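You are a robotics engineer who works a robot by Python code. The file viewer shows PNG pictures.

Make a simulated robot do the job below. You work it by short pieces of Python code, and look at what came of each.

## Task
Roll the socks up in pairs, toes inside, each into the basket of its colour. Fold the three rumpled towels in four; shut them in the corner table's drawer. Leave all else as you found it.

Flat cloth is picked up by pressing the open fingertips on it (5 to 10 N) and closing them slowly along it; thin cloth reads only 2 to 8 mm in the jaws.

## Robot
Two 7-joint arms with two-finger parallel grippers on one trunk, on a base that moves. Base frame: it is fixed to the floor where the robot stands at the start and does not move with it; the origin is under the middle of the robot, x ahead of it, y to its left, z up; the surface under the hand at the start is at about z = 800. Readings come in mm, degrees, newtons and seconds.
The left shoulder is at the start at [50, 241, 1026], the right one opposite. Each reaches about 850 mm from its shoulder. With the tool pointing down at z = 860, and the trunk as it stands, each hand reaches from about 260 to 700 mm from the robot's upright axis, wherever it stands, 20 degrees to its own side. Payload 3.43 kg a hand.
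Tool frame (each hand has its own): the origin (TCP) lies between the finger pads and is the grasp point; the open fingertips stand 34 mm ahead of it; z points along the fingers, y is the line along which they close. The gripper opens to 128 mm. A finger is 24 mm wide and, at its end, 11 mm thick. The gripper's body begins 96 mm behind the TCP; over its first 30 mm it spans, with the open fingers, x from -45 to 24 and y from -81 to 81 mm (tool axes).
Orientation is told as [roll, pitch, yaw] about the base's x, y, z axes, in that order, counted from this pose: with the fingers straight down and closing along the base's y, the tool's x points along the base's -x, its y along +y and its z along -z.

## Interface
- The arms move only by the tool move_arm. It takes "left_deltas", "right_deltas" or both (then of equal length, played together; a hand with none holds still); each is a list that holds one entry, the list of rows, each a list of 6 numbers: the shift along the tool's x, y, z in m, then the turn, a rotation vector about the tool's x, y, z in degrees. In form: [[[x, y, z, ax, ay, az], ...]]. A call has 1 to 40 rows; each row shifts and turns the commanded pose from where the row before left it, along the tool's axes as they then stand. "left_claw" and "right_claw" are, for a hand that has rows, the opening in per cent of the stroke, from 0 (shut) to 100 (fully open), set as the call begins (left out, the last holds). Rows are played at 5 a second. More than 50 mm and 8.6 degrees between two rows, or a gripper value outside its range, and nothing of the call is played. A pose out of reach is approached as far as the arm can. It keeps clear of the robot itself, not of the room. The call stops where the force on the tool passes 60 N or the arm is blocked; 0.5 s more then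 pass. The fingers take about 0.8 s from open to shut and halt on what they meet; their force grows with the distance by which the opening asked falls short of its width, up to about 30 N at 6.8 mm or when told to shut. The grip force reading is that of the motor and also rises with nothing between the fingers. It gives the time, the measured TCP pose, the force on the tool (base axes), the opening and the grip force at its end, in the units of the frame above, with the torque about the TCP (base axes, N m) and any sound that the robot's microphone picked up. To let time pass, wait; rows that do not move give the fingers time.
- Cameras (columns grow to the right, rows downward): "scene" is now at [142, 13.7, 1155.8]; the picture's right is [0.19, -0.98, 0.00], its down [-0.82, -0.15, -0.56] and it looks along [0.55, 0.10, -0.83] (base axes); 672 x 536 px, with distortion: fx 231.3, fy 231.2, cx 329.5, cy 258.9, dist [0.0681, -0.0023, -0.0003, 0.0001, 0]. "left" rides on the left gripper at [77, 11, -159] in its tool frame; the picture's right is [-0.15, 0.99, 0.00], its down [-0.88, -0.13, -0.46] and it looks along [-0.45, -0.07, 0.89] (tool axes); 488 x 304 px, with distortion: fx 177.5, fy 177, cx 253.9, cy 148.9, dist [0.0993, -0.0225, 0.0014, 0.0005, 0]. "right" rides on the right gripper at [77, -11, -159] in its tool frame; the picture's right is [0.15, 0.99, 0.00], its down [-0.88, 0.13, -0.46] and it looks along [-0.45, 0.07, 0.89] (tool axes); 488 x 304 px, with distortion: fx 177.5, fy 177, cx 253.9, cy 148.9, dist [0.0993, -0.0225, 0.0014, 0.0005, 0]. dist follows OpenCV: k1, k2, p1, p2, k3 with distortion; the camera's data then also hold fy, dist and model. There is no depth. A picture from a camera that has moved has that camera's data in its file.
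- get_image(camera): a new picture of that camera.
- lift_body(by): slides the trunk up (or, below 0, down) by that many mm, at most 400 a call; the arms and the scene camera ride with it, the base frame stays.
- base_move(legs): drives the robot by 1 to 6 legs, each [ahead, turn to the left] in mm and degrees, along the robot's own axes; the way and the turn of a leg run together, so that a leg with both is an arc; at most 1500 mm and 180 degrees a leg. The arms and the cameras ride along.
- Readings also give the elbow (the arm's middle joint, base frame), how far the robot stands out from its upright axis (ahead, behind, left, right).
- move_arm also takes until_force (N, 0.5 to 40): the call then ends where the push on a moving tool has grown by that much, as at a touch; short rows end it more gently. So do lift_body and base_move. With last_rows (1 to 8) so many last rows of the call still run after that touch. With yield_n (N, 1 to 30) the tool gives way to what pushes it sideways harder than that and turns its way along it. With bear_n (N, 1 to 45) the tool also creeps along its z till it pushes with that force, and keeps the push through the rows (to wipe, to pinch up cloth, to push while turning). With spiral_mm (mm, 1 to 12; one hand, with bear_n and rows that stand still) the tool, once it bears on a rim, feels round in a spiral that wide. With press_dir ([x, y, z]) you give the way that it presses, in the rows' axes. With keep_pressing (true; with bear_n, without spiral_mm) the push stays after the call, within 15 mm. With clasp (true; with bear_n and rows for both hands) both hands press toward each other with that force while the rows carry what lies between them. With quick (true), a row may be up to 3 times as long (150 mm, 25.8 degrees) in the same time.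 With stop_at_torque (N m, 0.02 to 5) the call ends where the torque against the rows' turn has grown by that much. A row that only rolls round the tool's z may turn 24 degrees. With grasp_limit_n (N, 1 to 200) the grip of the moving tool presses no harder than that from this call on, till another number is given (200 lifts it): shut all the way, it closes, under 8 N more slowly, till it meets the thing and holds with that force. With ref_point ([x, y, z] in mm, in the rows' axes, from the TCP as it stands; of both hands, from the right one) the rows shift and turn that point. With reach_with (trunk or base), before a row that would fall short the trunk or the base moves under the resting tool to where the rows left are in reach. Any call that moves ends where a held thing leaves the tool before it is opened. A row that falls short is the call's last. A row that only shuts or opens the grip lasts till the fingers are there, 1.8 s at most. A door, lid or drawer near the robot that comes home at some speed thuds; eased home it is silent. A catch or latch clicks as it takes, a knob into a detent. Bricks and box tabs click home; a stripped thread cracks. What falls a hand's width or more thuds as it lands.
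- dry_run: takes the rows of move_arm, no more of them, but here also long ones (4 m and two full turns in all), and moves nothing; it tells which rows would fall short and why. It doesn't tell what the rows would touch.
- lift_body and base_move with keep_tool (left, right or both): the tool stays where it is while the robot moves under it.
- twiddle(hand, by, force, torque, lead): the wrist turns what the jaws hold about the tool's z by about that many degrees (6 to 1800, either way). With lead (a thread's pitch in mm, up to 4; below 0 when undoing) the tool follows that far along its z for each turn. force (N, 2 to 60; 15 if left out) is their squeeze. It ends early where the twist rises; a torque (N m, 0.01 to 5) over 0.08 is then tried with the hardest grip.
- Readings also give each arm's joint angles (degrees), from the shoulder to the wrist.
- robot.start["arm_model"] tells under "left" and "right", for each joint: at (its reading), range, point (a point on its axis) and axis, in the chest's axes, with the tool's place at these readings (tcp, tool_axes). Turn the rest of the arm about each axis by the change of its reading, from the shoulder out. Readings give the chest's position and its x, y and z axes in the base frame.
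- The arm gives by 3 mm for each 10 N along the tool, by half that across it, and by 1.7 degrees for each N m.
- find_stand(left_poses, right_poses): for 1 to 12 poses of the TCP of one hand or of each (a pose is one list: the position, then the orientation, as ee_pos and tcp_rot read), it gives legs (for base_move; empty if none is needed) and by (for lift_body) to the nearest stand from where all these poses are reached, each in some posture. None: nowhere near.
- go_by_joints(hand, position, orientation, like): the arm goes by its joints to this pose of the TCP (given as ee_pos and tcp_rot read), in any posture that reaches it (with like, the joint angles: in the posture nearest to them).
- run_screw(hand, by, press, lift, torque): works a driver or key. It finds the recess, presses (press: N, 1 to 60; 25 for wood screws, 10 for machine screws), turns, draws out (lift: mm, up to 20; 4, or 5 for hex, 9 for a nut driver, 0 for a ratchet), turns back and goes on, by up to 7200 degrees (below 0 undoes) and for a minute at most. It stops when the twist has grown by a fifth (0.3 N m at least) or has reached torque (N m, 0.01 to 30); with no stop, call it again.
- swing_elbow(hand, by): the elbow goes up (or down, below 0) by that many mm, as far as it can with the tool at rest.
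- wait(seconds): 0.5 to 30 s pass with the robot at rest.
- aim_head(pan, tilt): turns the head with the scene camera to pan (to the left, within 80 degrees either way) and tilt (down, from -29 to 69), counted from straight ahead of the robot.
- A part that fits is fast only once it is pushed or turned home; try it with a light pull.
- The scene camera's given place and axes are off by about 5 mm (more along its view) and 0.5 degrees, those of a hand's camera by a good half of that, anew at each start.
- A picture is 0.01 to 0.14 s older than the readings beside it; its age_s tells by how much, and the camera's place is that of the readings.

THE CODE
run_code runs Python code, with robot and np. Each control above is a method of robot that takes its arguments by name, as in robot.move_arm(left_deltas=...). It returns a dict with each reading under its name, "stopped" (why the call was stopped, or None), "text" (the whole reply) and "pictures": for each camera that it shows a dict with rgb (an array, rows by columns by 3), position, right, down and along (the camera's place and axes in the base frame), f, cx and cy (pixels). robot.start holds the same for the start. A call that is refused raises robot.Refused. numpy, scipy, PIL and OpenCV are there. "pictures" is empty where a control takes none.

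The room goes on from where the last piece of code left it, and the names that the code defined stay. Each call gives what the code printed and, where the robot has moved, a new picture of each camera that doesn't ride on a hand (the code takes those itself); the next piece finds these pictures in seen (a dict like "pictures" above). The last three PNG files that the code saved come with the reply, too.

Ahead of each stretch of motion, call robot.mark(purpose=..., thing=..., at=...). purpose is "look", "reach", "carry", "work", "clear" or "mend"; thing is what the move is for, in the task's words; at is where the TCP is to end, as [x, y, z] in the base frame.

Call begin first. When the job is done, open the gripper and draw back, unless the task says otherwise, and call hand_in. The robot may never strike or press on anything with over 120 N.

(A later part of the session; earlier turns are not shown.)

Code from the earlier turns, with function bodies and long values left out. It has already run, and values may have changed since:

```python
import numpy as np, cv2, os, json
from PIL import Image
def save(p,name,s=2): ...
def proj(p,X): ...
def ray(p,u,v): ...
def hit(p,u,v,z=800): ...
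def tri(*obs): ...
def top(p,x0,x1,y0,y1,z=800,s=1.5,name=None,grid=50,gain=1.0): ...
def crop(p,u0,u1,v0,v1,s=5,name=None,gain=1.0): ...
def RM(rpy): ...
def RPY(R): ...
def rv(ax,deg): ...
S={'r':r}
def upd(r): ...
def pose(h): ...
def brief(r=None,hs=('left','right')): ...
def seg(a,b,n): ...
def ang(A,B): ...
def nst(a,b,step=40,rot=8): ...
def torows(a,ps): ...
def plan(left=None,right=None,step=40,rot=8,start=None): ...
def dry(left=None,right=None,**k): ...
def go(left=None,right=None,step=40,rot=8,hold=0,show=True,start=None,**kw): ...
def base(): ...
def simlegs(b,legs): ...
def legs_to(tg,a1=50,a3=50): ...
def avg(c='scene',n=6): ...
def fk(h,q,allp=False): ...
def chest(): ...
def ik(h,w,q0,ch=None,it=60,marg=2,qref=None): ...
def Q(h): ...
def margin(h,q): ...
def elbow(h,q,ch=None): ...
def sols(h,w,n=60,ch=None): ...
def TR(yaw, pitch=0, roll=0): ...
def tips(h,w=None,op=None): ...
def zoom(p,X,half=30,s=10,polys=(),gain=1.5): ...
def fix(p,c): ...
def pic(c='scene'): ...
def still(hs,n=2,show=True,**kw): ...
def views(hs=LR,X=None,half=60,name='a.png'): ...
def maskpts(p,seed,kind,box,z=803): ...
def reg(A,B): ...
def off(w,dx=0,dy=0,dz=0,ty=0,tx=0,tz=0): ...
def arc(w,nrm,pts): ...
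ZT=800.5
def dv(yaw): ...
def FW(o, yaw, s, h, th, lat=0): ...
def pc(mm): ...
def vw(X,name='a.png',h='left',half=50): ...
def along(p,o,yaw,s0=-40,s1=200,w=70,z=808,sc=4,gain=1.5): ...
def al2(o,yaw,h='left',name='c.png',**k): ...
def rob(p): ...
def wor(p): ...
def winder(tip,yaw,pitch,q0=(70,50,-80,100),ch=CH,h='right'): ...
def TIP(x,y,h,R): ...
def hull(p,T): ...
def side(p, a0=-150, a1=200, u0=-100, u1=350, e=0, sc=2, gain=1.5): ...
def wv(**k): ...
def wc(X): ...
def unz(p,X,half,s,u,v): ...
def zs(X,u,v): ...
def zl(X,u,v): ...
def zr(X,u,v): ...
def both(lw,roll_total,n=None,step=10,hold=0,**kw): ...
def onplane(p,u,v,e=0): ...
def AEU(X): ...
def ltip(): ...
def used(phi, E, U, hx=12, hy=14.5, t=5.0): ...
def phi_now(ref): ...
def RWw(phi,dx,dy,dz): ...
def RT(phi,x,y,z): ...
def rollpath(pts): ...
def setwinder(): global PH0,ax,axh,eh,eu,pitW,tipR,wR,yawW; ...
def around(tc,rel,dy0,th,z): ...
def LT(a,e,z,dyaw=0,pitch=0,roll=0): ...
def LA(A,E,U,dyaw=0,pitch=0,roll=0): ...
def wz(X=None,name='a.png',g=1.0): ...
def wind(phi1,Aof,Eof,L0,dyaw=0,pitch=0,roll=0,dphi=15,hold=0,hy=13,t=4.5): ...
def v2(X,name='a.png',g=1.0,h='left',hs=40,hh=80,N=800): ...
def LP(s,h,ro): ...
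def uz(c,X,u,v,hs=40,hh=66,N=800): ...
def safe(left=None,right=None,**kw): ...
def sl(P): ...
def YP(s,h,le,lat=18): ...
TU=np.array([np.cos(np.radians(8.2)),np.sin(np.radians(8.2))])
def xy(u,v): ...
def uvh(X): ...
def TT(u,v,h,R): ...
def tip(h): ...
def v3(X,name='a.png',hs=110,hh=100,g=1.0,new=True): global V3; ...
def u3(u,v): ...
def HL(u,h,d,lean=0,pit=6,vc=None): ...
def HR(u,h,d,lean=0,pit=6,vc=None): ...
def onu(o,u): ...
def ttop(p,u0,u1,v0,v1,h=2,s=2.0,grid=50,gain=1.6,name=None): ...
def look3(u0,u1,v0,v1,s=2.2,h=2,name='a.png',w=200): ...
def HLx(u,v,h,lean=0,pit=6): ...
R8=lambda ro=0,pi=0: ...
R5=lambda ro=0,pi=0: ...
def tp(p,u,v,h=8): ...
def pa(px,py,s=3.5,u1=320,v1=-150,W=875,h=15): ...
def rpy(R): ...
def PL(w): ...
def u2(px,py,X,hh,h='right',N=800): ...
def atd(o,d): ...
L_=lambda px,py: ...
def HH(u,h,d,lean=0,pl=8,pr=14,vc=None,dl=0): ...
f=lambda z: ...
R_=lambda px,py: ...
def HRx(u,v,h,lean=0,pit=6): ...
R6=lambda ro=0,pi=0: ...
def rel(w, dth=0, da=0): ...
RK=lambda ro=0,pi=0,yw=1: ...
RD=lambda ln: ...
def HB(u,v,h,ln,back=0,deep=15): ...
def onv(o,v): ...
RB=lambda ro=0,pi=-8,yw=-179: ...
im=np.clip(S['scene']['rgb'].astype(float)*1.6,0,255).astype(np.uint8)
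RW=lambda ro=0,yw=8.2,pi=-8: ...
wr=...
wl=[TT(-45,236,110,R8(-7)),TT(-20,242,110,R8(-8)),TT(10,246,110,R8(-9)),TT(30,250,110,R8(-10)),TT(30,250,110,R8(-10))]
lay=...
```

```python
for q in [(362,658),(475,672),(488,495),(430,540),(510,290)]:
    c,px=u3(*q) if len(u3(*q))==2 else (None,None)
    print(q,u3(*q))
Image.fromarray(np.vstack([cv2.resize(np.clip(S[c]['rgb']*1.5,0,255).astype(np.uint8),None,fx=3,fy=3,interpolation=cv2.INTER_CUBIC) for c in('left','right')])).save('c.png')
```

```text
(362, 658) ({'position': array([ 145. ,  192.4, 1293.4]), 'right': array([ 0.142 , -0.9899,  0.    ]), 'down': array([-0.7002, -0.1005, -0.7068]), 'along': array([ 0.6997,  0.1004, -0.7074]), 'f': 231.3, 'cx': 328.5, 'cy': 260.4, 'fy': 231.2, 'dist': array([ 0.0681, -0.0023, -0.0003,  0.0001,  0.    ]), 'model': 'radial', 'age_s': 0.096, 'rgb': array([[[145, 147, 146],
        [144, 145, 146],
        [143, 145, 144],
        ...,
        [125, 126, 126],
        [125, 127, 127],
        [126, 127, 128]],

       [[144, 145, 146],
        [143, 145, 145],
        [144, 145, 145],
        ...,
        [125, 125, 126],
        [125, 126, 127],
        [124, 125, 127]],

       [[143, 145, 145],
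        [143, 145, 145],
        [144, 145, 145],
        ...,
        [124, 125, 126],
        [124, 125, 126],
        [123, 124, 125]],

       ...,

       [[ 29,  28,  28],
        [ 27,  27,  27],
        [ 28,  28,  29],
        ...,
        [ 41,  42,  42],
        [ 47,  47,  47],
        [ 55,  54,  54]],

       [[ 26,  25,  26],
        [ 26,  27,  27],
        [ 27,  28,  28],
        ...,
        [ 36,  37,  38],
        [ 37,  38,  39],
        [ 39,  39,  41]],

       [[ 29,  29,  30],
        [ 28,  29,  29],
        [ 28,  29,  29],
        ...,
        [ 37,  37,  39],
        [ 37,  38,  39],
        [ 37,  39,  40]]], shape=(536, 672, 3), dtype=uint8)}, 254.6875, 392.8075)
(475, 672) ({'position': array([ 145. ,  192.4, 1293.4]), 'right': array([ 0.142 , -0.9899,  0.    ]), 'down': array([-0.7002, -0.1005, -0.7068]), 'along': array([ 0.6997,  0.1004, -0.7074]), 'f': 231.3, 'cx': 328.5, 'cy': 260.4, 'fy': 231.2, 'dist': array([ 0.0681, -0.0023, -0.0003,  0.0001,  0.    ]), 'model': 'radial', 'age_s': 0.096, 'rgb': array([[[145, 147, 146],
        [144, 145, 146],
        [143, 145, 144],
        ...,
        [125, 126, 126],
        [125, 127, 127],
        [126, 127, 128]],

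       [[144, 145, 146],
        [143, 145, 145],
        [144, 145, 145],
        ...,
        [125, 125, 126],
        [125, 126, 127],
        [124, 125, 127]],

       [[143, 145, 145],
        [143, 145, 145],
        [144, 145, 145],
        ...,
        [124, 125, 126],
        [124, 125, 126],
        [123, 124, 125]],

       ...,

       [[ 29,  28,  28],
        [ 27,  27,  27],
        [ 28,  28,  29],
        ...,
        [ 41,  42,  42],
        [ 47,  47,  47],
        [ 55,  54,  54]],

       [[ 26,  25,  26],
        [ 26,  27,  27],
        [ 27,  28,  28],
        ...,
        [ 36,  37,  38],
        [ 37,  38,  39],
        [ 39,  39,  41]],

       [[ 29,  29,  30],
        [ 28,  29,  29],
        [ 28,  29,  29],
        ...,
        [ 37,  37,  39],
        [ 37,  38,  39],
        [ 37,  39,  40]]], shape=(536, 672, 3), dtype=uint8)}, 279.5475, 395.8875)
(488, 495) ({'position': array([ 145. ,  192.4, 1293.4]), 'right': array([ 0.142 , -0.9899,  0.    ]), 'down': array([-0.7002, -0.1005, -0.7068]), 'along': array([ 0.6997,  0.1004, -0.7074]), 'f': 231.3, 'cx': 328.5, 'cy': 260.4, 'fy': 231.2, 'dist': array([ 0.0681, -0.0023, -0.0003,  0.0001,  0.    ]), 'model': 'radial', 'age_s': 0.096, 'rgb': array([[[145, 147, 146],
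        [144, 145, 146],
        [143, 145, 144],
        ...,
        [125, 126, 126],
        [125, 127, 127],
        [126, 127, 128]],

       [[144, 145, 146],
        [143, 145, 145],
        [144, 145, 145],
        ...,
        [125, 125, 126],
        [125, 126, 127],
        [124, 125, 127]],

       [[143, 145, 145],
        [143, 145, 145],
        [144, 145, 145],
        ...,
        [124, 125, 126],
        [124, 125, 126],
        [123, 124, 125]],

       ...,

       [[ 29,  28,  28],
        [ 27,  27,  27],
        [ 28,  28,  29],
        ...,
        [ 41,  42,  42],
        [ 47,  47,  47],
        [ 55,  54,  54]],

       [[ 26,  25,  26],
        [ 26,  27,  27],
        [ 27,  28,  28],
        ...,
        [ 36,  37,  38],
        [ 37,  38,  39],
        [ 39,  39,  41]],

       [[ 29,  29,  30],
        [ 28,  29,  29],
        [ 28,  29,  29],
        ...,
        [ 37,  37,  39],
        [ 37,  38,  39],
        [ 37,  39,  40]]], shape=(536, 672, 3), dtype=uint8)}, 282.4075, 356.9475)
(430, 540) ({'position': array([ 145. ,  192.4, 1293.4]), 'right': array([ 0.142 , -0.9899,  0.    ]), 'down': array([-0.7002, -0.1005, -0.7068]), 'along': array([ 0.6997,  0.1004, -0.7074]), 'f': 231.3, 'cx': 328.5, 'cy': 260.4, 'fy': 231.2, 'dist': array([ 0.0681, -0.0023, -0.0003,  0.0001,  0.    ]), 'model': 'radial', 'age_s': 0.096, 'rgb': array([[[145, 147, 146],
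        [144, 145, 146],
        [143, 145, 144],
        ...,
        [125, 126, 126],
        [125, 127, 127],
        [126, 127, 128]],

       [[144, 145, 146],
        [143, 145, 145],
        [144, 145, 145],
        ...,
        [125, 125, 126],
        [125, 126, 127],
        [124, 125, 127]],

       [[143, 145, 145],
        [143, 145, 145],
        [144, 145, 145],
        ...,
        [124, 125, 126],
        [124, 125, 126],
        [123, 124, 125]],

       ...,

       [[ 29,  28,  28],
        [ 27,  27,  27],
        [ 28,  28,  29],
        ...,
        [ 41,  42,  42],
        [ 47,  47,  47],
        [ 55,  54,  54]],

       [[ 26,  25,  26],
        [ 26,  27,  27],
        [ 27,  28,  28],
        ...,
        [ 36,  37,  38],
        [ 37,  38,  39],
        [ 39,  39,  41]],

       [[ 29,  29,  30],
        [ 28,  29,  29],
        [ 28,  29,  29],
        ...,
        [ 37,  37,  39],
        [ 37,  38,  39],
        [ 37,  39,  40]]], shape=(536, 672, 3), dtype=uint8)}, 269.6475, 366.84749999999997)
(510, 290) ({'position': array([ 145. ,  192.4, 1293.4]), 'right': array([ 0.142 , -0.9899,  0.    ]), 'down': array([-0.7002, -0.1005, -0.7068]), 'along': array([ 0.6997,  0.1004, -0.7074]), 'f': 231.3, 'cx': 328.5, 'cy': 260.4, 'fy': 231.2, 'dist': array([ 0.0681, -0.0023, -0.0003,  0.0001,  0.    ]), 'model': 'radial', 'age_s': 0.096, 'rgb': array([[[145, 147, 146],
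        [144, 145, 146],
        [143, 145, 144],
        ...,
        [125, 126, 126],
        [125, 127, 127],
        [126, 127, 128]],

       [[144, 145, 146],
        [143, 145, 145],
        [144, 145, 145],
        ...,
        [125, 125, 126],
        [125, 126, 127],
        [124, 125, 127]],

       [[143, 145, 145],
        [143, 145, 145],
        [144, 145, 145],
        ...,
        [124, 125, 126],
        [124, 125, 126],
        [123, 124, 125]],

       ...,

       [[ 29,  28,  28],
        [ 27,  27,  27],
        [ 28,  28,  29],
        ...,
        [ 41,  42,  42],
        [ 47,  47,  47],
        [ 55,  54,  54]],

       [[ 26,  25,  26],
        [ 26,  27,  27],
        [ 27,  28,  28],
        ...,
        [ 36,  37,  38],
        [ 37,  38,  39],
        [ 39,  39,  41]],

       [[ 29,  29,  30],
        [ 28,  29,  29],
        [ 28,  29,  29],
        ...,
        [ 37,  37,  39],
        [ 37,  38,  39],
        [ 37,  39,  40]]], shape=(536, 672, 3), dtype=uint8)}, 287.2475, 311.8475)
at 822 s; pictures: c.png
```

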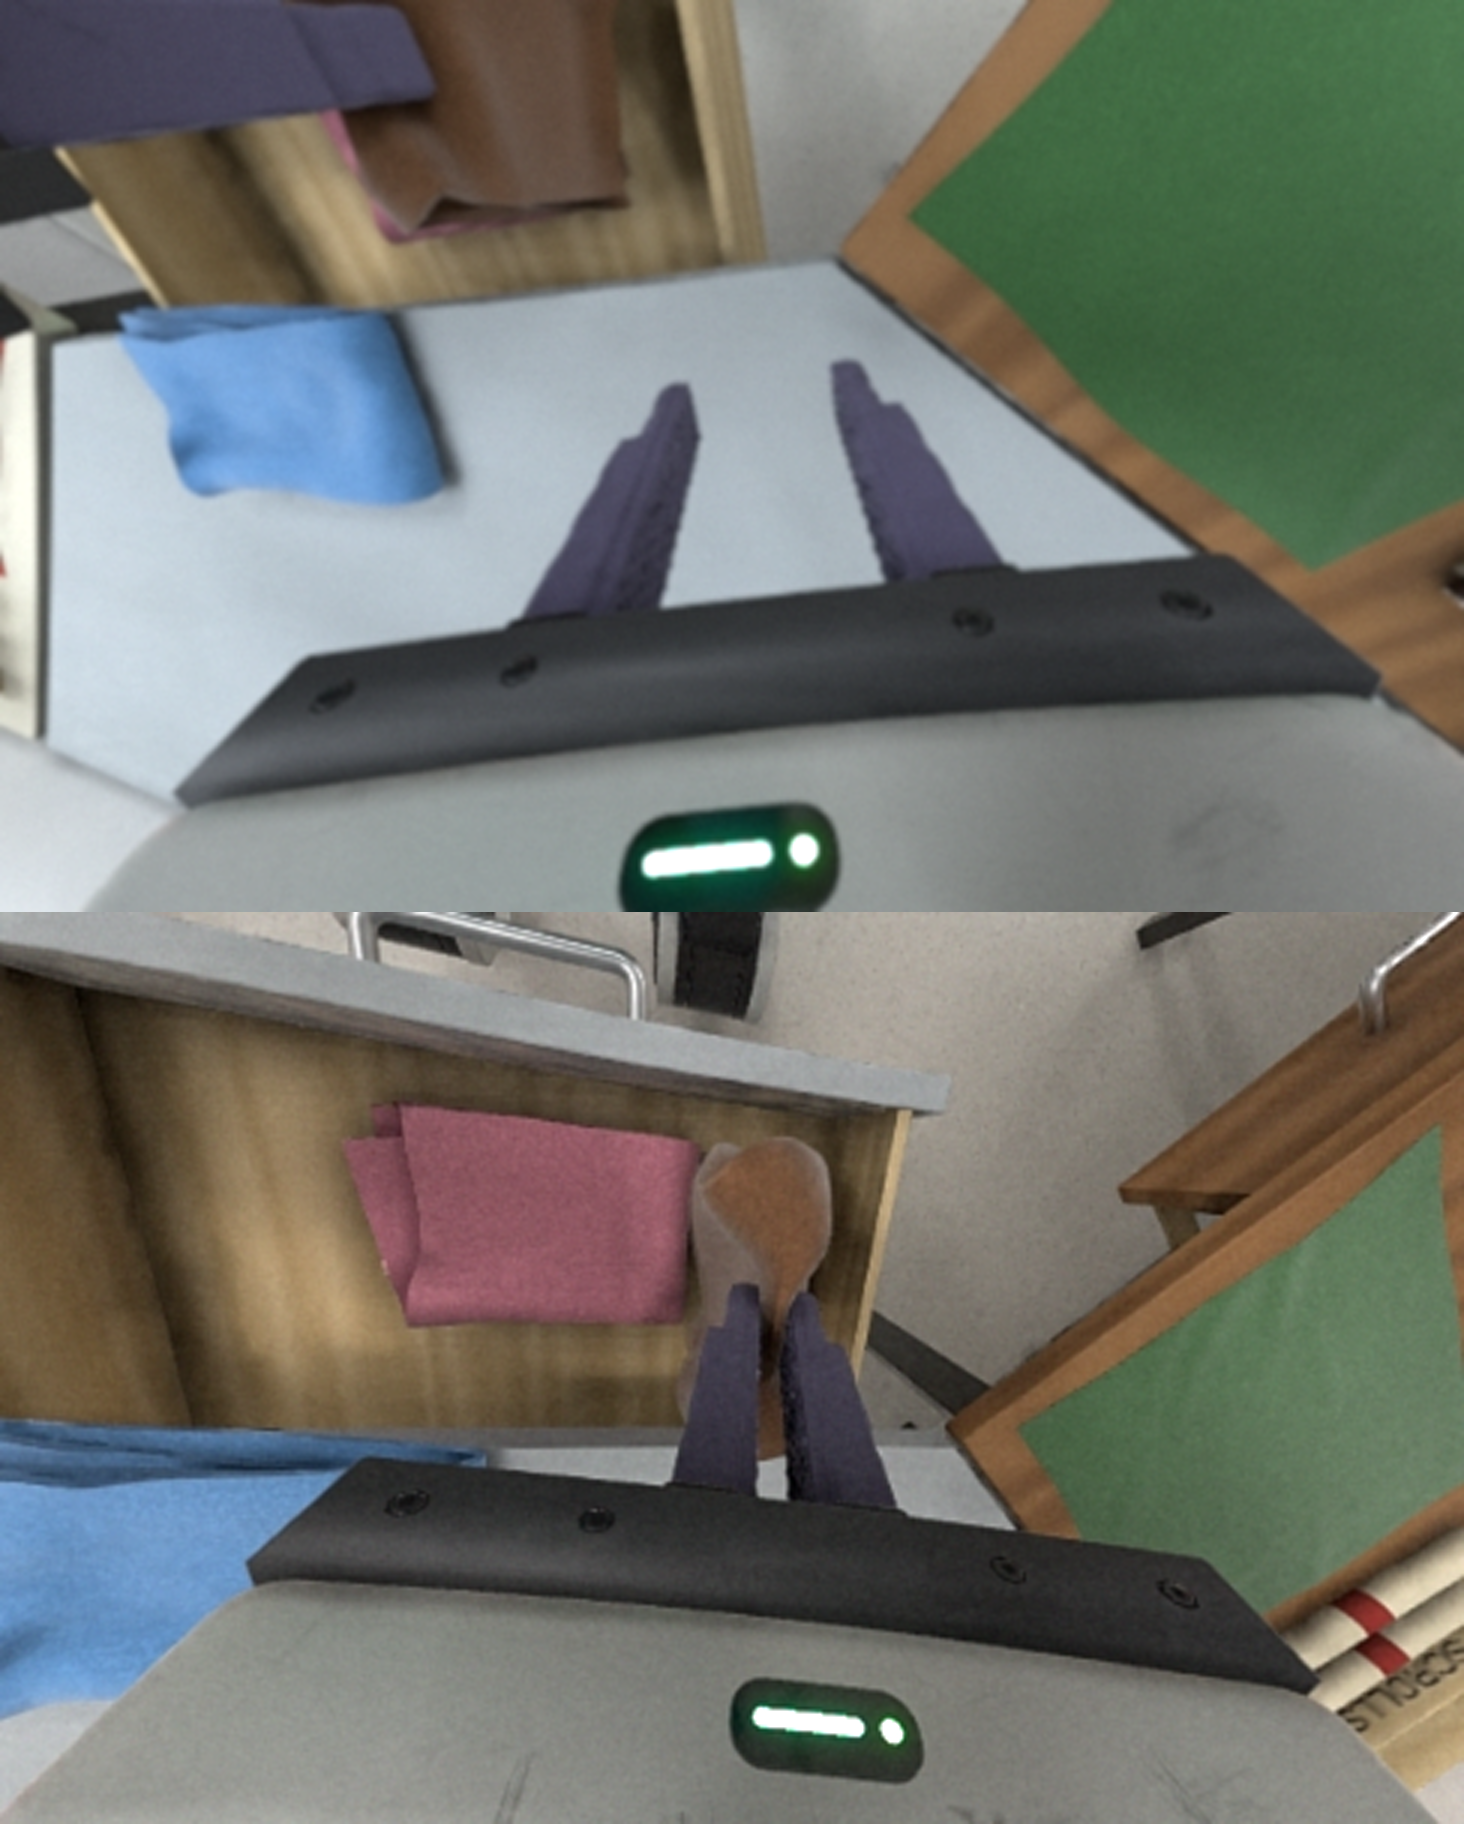

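```python
for q in [(362,658),(475,672)]:
    print(q,[uvh(hit(*u3(*q),z=ZT+h)).round() for h in(-70,-80,-90)])
print('far bottom',[uvh(hit(S['left'],627/3,203/3,z=ZT+h)).round() for h in(-60,-70,-80,-90)])
print('far top',[uvh(hit(S['left'],415/3,232/3,z=ZT+h)).round() for h in(60,70,80,90)])
X,e=tri(u3(488,495),(S['right'],703/3,(1185-912)/3)); print('near top',uvh(X),e)
X,e=tri(u3(470,668),(S['right'],728/3,(1147-912)/3)); print('near right bottom',uvh(X),e)
# pink heights
for nm,a,b in[('pink near-right top',(825,675),(402,1106)),('pink near-left top',(503,682),(698,1143)),('pink far right',(815,427),(408,1324)),('pink far left',(540,450),(682,1322)),('pink inner',(879,630),(344,1140))]:
    X,e=tri(u3(*a),(S['right'],b[0]/3,(b[1]-912)/3)); print(nm,uvh(X),e)
```

```text
(362, 658) [array([-153.,  164.,  -70.]), array([-150.,  166.,  -80.]), array([-147.,  169.,  -90.])]
(475, 672) [array([-159.,  110.,  -70.]), array([-157.,  111.,  -80.]), array([-154.,  113.,  -90.])]
far bottom [array([-39., 142., -60.]), array([-39., 138., -70.]), array([-38., 134., -80.]), array([-38., 130., -90.])]
far top [array([-42.,  89.,  60.]), array([-42.,  98.,  70.]), array([-42., 107.,  80.]), array([-43., 115.,  90.])]
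near top [-141.9   88.5   81.7] [2.6, 2.6]
near right bottom [-159.3  115.   -65.9] [3.6, 3.6]
pink near-right top [-154.6  -56.2 -101.3] [2.7, 2.7]
pink near-left top [-159.9  100.8  -86.1] [2.5, 2.5]
pink far right [-34.  -61.6 -90.2] [2.2, 2.2]
pink far left [-45.   97.6 -93.3] [3.3, 3.3]
pink inner [-133.   -86.8 -106.5] [2.4, 2.4]
at 822 s; pictures: none, as the robot has not moved
```

```python
lay=[TT(-98,96,58,RW(12)),TT(-98,66,38,RW(13)),TT(-98,30,13,RW(15)),TT(-98,-10,-21,RW(17)),TT(-98,-38,-54,RW(19)),TT(-98,-50,-74,RW(19))]
r=go(right=lay[:3],step=16,hold=1)
print(uvh(tip('right')))
v3([*xy(-98,60),ZT-70],hs=80,hh=120)
```

```text
t 825.3 stopped None
  right [360.1, 239.3, 846.6] [14.9, 8.3, 8.3] F [-1.4, 0.8, 0.4] open 9.9 g 30.4 q [74.4, 21.6, -85.9, 102.2, -93.7, 78.1, -100.2] elb [372.0, -115.0, 1070.0]
  >> right joints allow a turn about the tool's z of: [270.0, -70.0]
[-97.6  29.5  13.6]
at 825 s; pictures: scene, a.png
```

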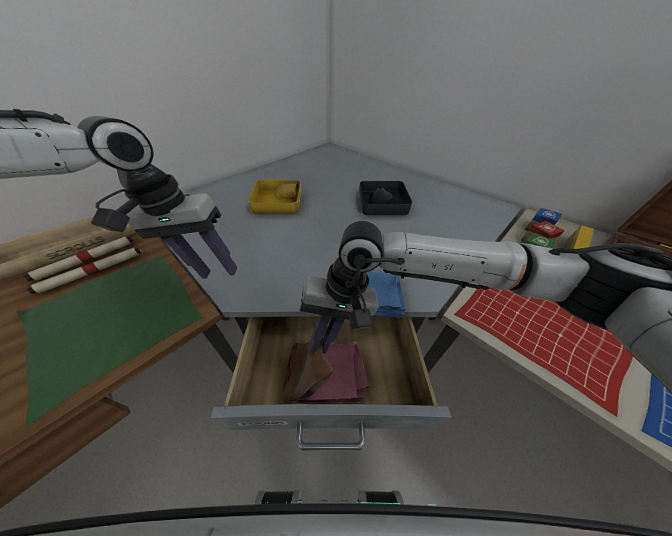

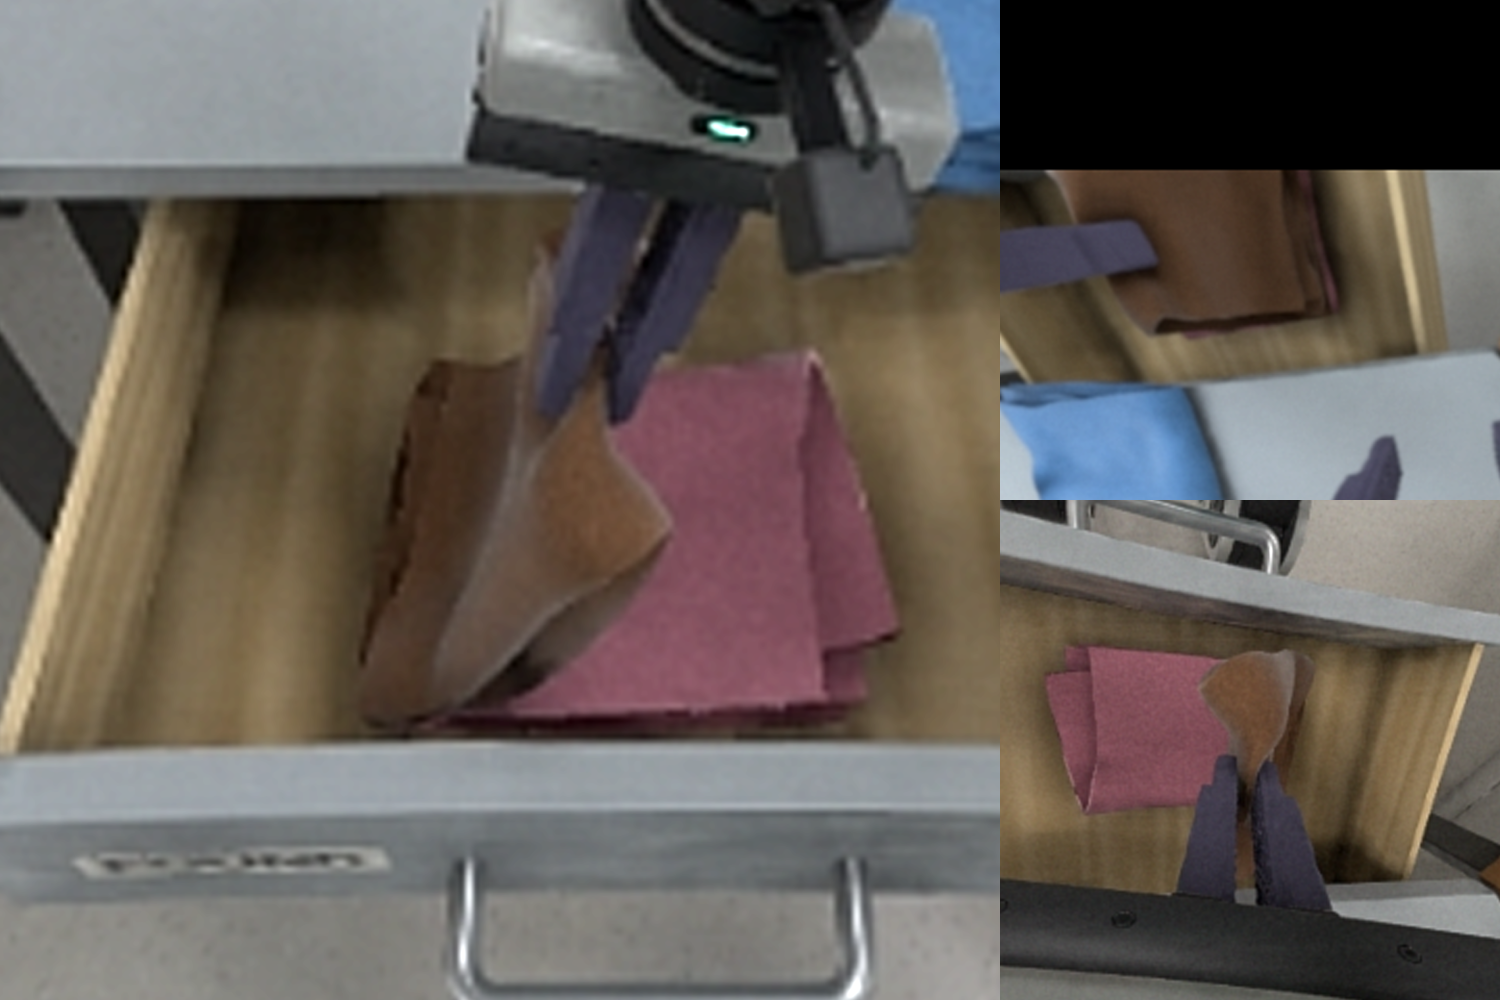

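```python
lay=[TT(-98,-6,-21,RW(17)),TT(-98,-32,-55,RW(19)),TT(-98,-43,-78,RW(19))]
r=go(right=lay,step=16,hold=1)
print(uvh(tip('right')))
v3([*xy(-98,20),ZT-70],hs=80,hh=120)
```

```text
t 827.5 stopped None
  right [370.3, 165.1, 753.4] [19.3, 7.6, 8.2] F [-0.1, 0.7, 0.2] open 9.9 g 30.2 q [64.1, 36.0, -90.5, 103.9, -99.7, 64.9, -113.1] elb [333.0, -192.0, 1034.0]
  >> right joints allow a turn about the tool's z of: [290.0, -60.0]
[-97.6 -42.9 -78.9]
at 828 s; pictures: scene, a.png
```

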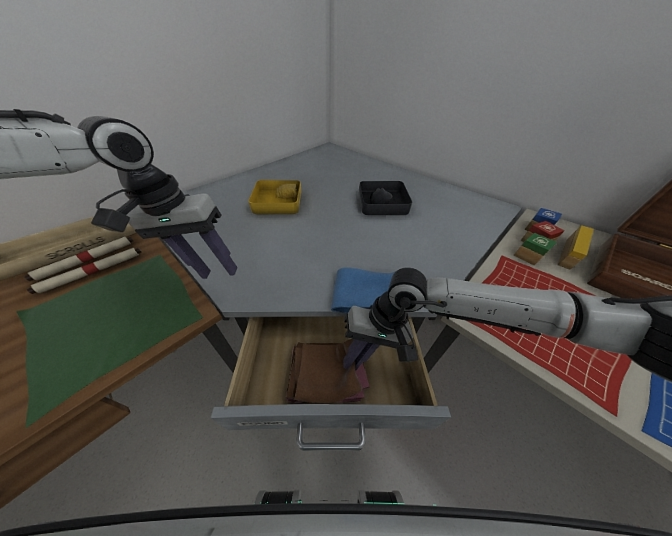

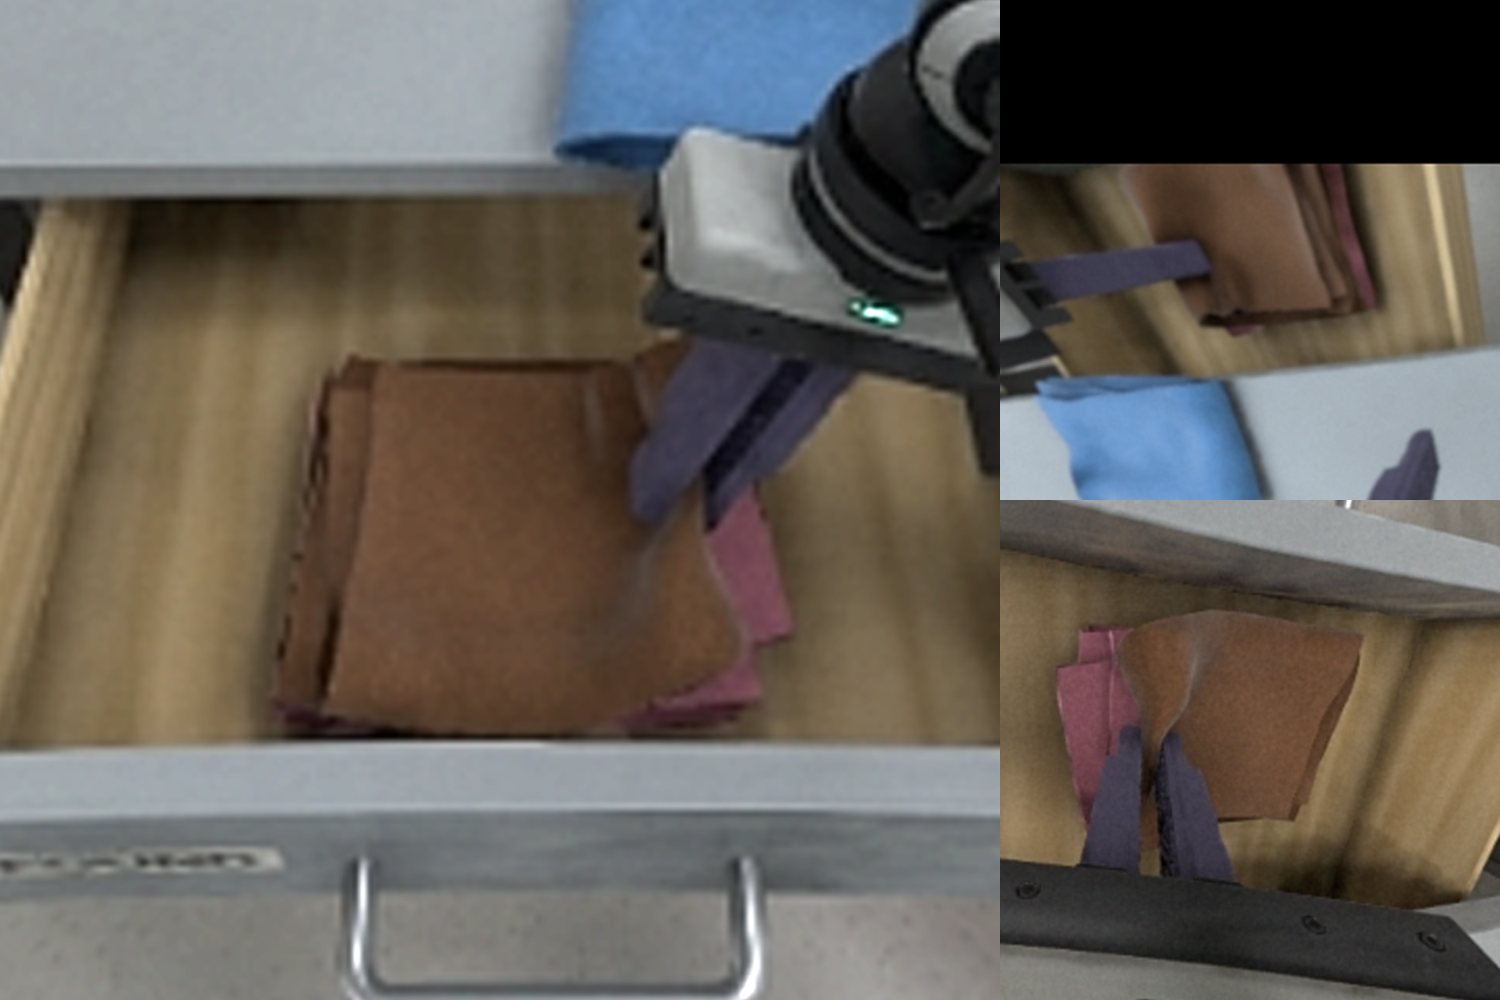

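```python
endR=TT(-130,-270,120,TR(-20,-4,8))
robot.mark(purpose='clear',thing='brown towel',at=[float(x) for x in endR[0]])
r=go(right=[TT(-98,-57,-73,RW(19))],step=3.6,right_claw=52/1.28,hold=1)
r=go(right=[TT(-98,-72,-35,RW(18)),TT(-100,-110,30,RW(16)),TT(-112,-190,90,TR(-5,-6,12)),endR],step=[14,25,35,35],hold=1)
print(uvh(tip('right')))
v3([*xy(-98,0),ZT-70],hs=80,hh=120)
```

```text
t 829.7 stopped None
  right [372.2, 152.7, 759.7] [19.0, 8.0, 8.2] F [-0.4, 0.5, -0.2] open 51.8 g 0.1 q [64.7, 38.0, -90.1, 105.0, -98.3, 65.8, -114.2] elb [330.0, -202.0, 1039.0]
  >> right joints allow a turn about the tool's z of: [290.0, -50.0]
t 832.8 stopped None
  right [366.2, -60.0, 954.6] [8.0, 4.2, -19.8] F [-0.3, -0.5, 1.1] open 51.8 g 0.0 q [85.3, 77.3, -76.4, 128.9, -79.6, 90.5, -99.6] elb [205.0, -344.0, 1146.0]
  >> right joints allow a turn about the tool's z of: [270.0, -70.0]
[-129.5 -271.   120.5]
at 833 s; pictures: scene, a.png
```

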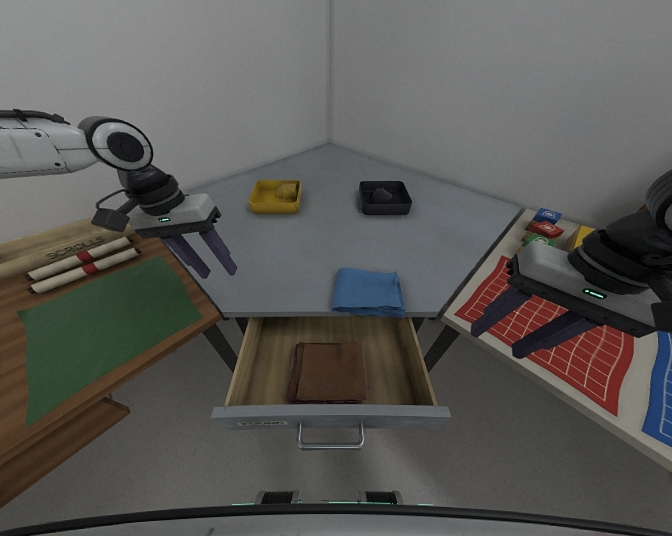

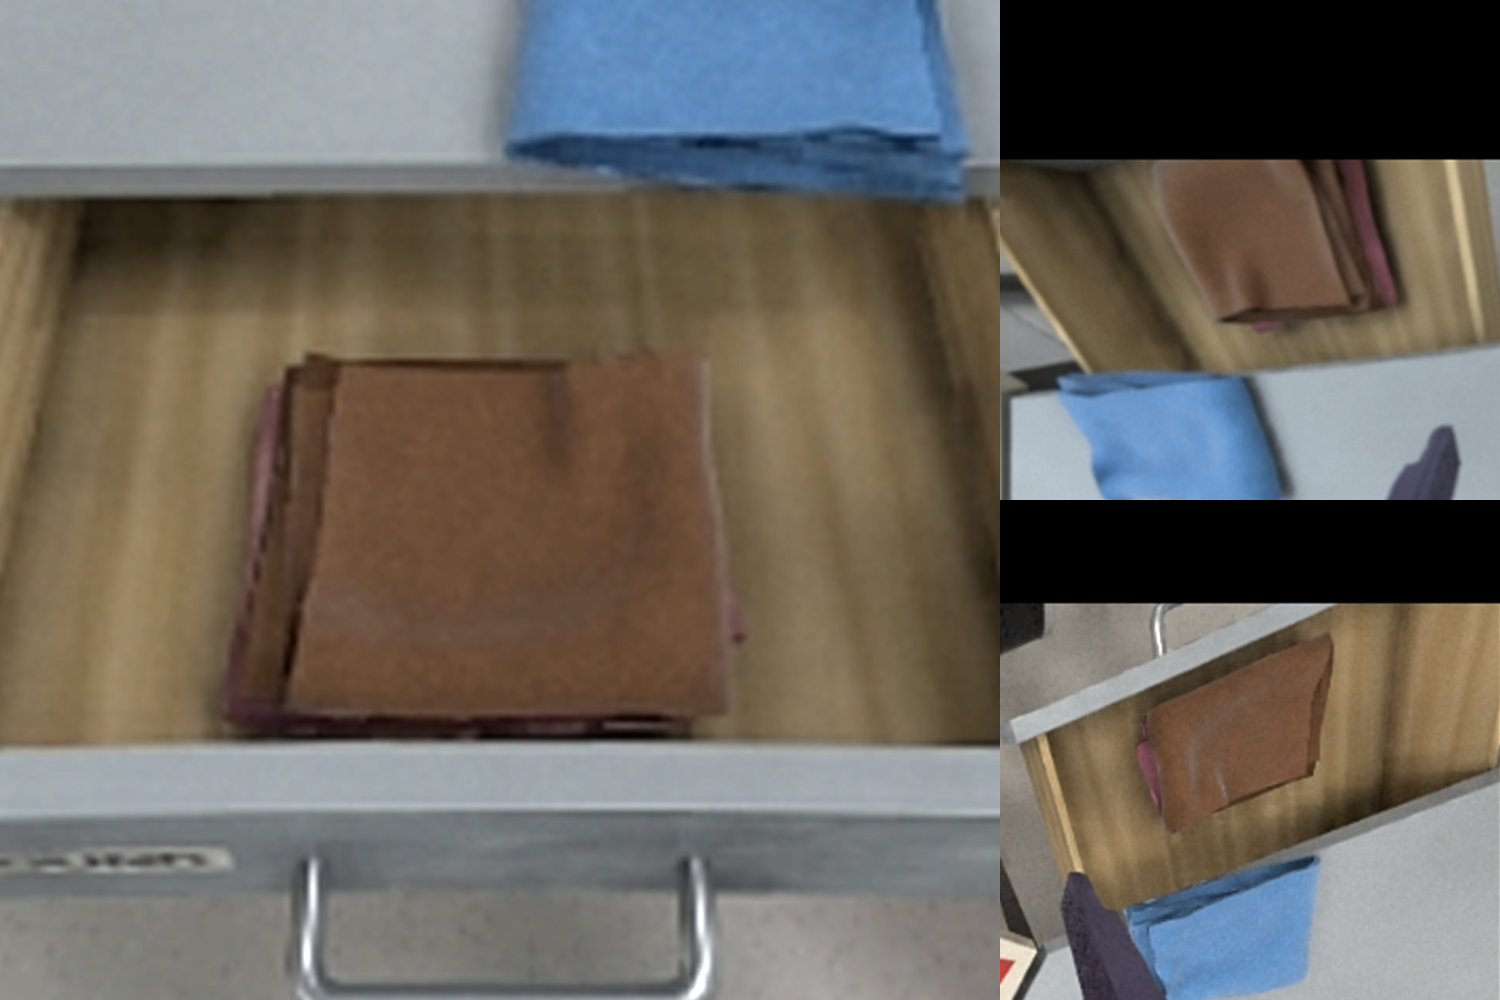

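```python
Image.fromarray(np.vstack([cv2.resize(np.clip(S[c]['rgb'][:200,60:430]*1.7,0,255).astype(np.uint8),None,fx=4,fy=4,interpolation=cv2.INTER_CUBIC) for c in('left','right')])).save('c.png')
for nm,obs in [('far right top',[(707,357),(1224,319),(1170,832)]),('near left top',[(287,705),(1332,634)]),('far left top',[(338,366),(1350,305),(1306,768)]),('near right',[(726,712),(1145,717)])]:
    X,e=tri(*[u3(*q) for q in obs]); print(nm,uvh(X),e)
# table edge underside on plane u=0
def onu(p,px,py,u):
    d=ray(p,px,py); o=p['position']; n=np.r_[TU,0]; t=((np.r_[xy(u,0),0]-o)@n)/(d@n); return uvh(o+t*d)
print('edge top',onu(*u3(400,165),0),'edge bottom',onu(*u3(400,194),0))
```

```text
far right top [-39.8 -83.3 -86.1] [5.2, 5.6, 0.9]
near left top [-165.    73.8  -66.9] [0.8, 0.8]
far left top [-43.9  68.3 -84.1] [4.4, 1.7, 6.0]
near right [-158.5  -80.5 -106.5] [2.7, 2.7]
edge top [-0.  40.4  3.8] edge bottom [ -0.   41.3 -17.1]
at 833 s; pictures: c.png
```

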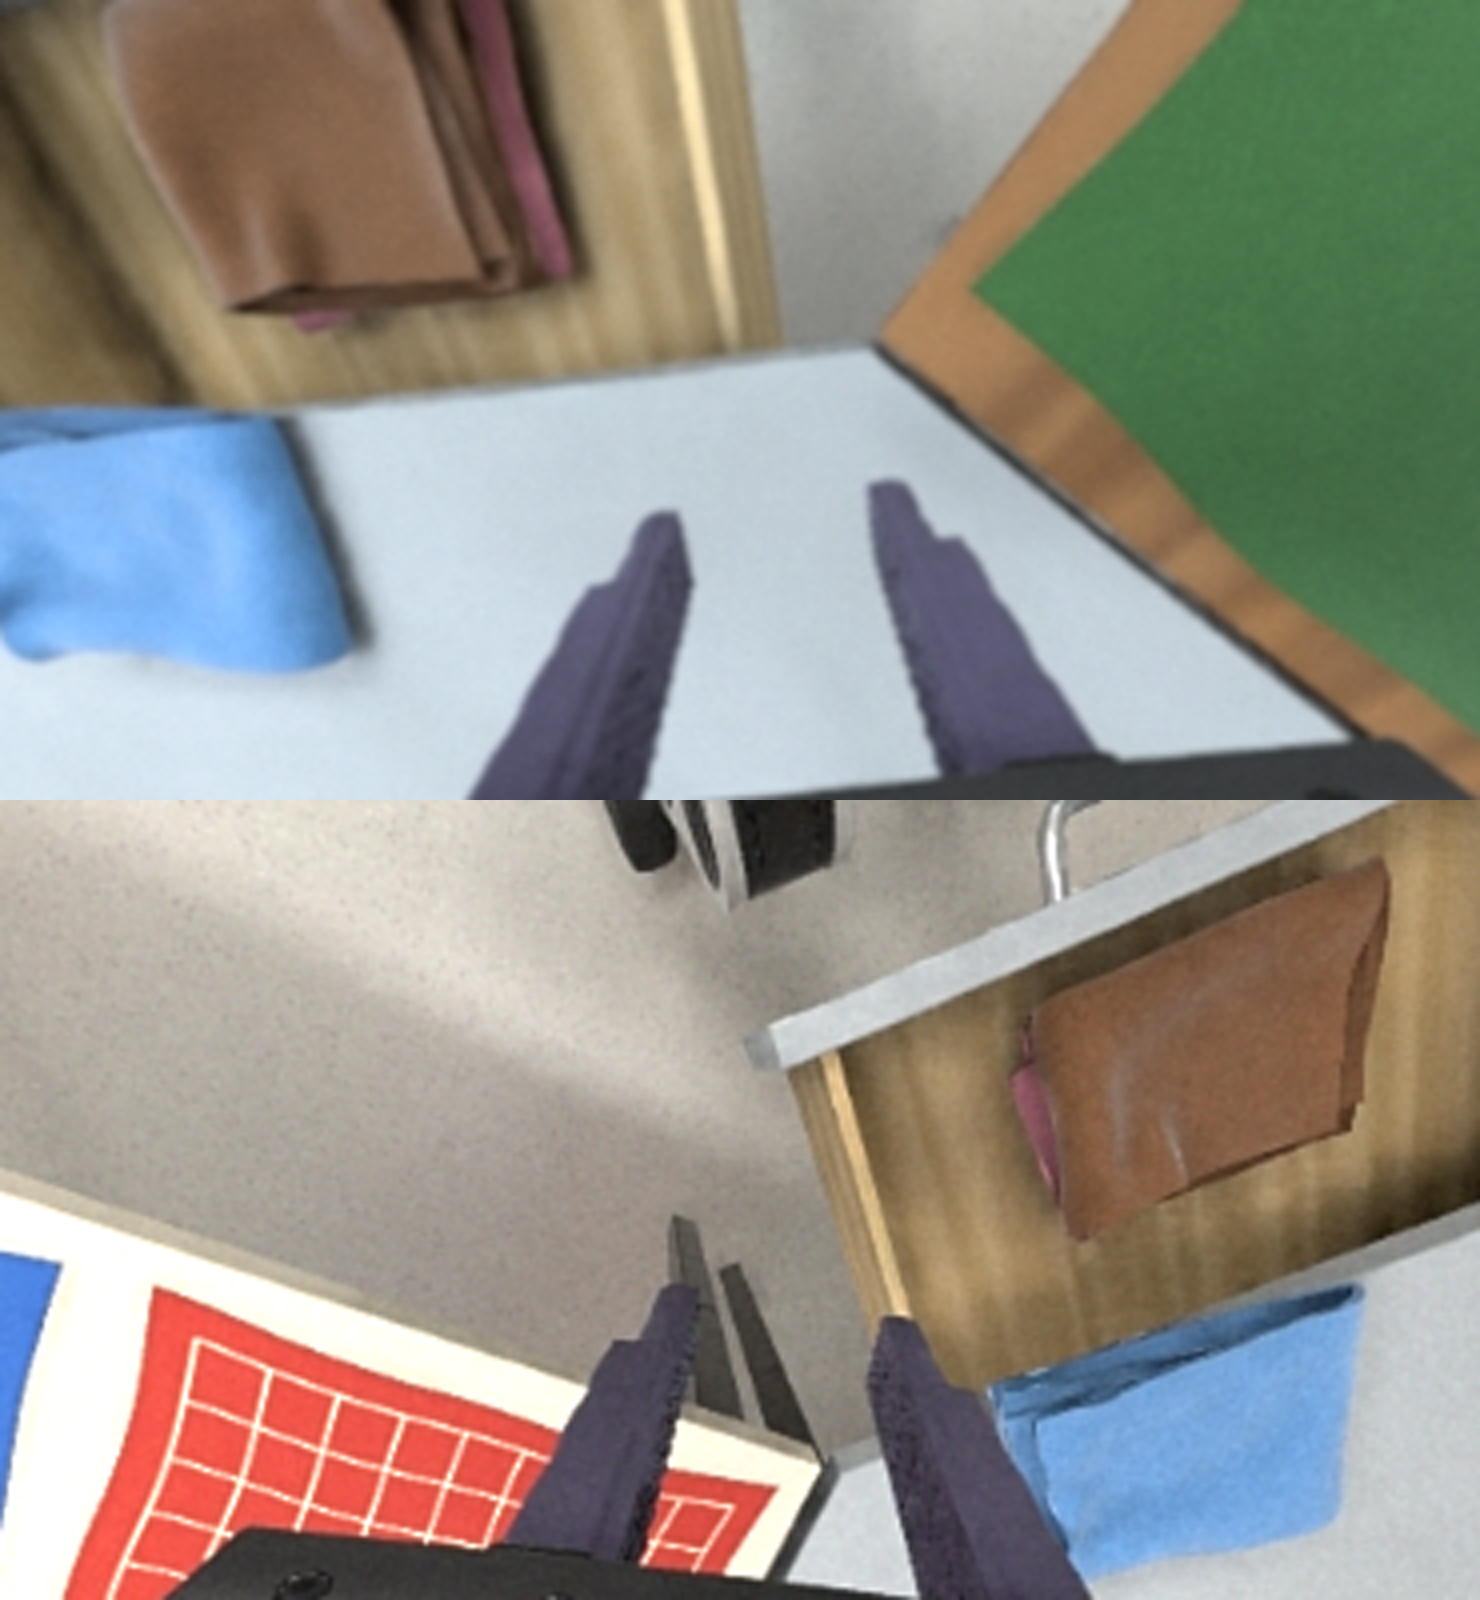

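```python
a=ttop(S['scene'],-40,170,-210,60,h=12,s=3.2,grid=25)
b=ttop(S['left'],-40,170,-210,60,h=12,s=3.2,grid=25,gain=1.4)
Image.fromarray(np.hstack([a,b])).save('a.png')
```

```text
at 833 s; pictures: a.png
```

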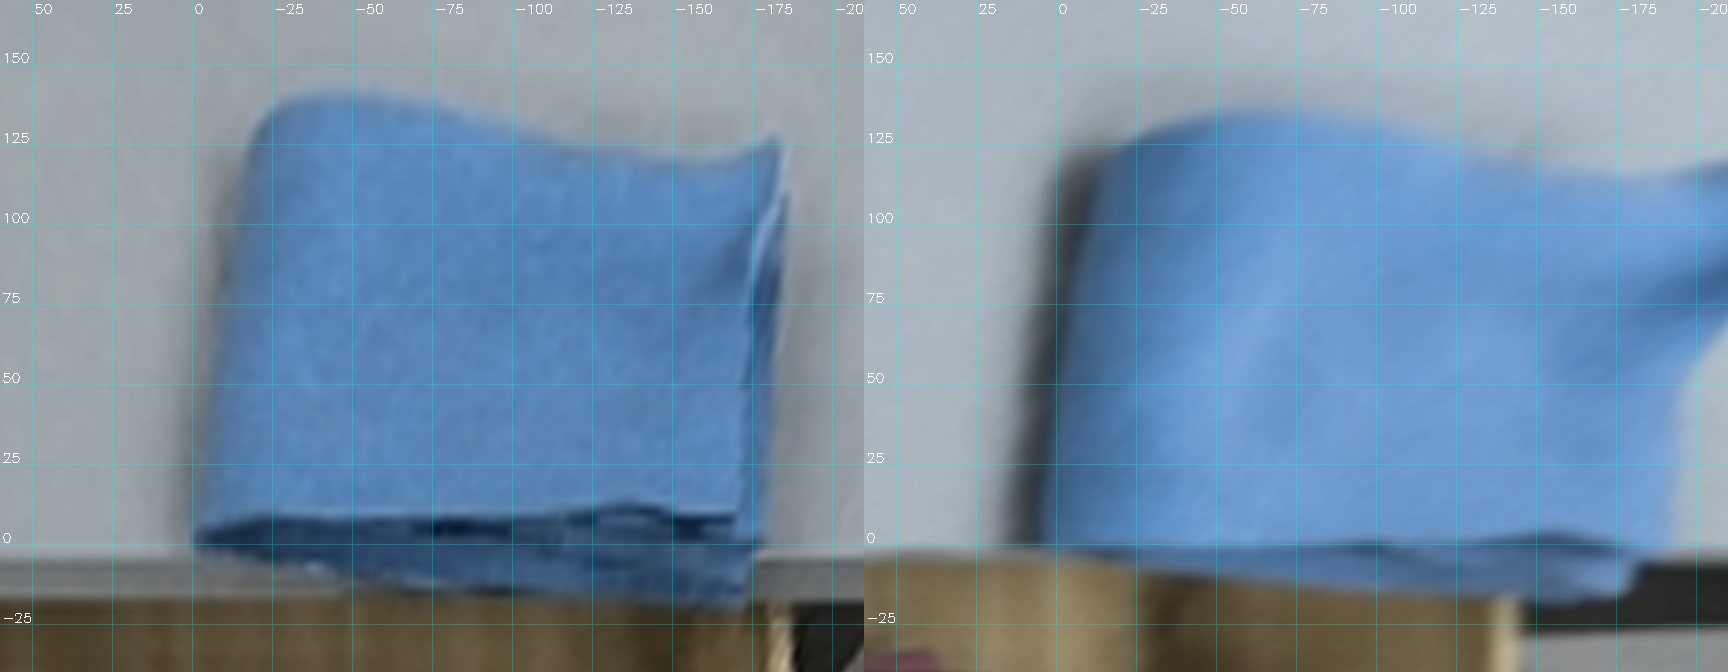

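```python
robot.mark(purpose='reach',thing='blue towel',at=[float(x) for x in TT(61,-22,12,RK(-12))[0]])
r=safe(left=[TT(50,90,100,RK(-11,0,4)),TT(60,5,78,RK(-12)),TT(61,-16,58,RK(-12))],step=[38,30,18],hold=1,grasp_limit_n=26)
print(uvh(tip('left')))
v2([*xy(61,-22),ZT+20],hs=70,hh=90)
a=ttop(S['left'],-30,160,-120,60,h=12,s=4,grid=25,gain=1.4,name='b.png')
```

```text
t 835.4 stopped None
  left [516.9, 232.1, 892.7] [-12.1, 0.2, 0.9] F [-0.4, 0.4, 3.0] open 51.8 g 0.1 q [99.9, 8.2, -111.7, 68.3, 115.9, -66.5, 45.9] elb [307.0, 485.0, 1194.0]
  >> left joints allow a turn about the tool's z of: [220.0, -140.0]
[ 60.3 -15.8  59. ]
at 835 s; pictures: scene, a.png, b.png
```

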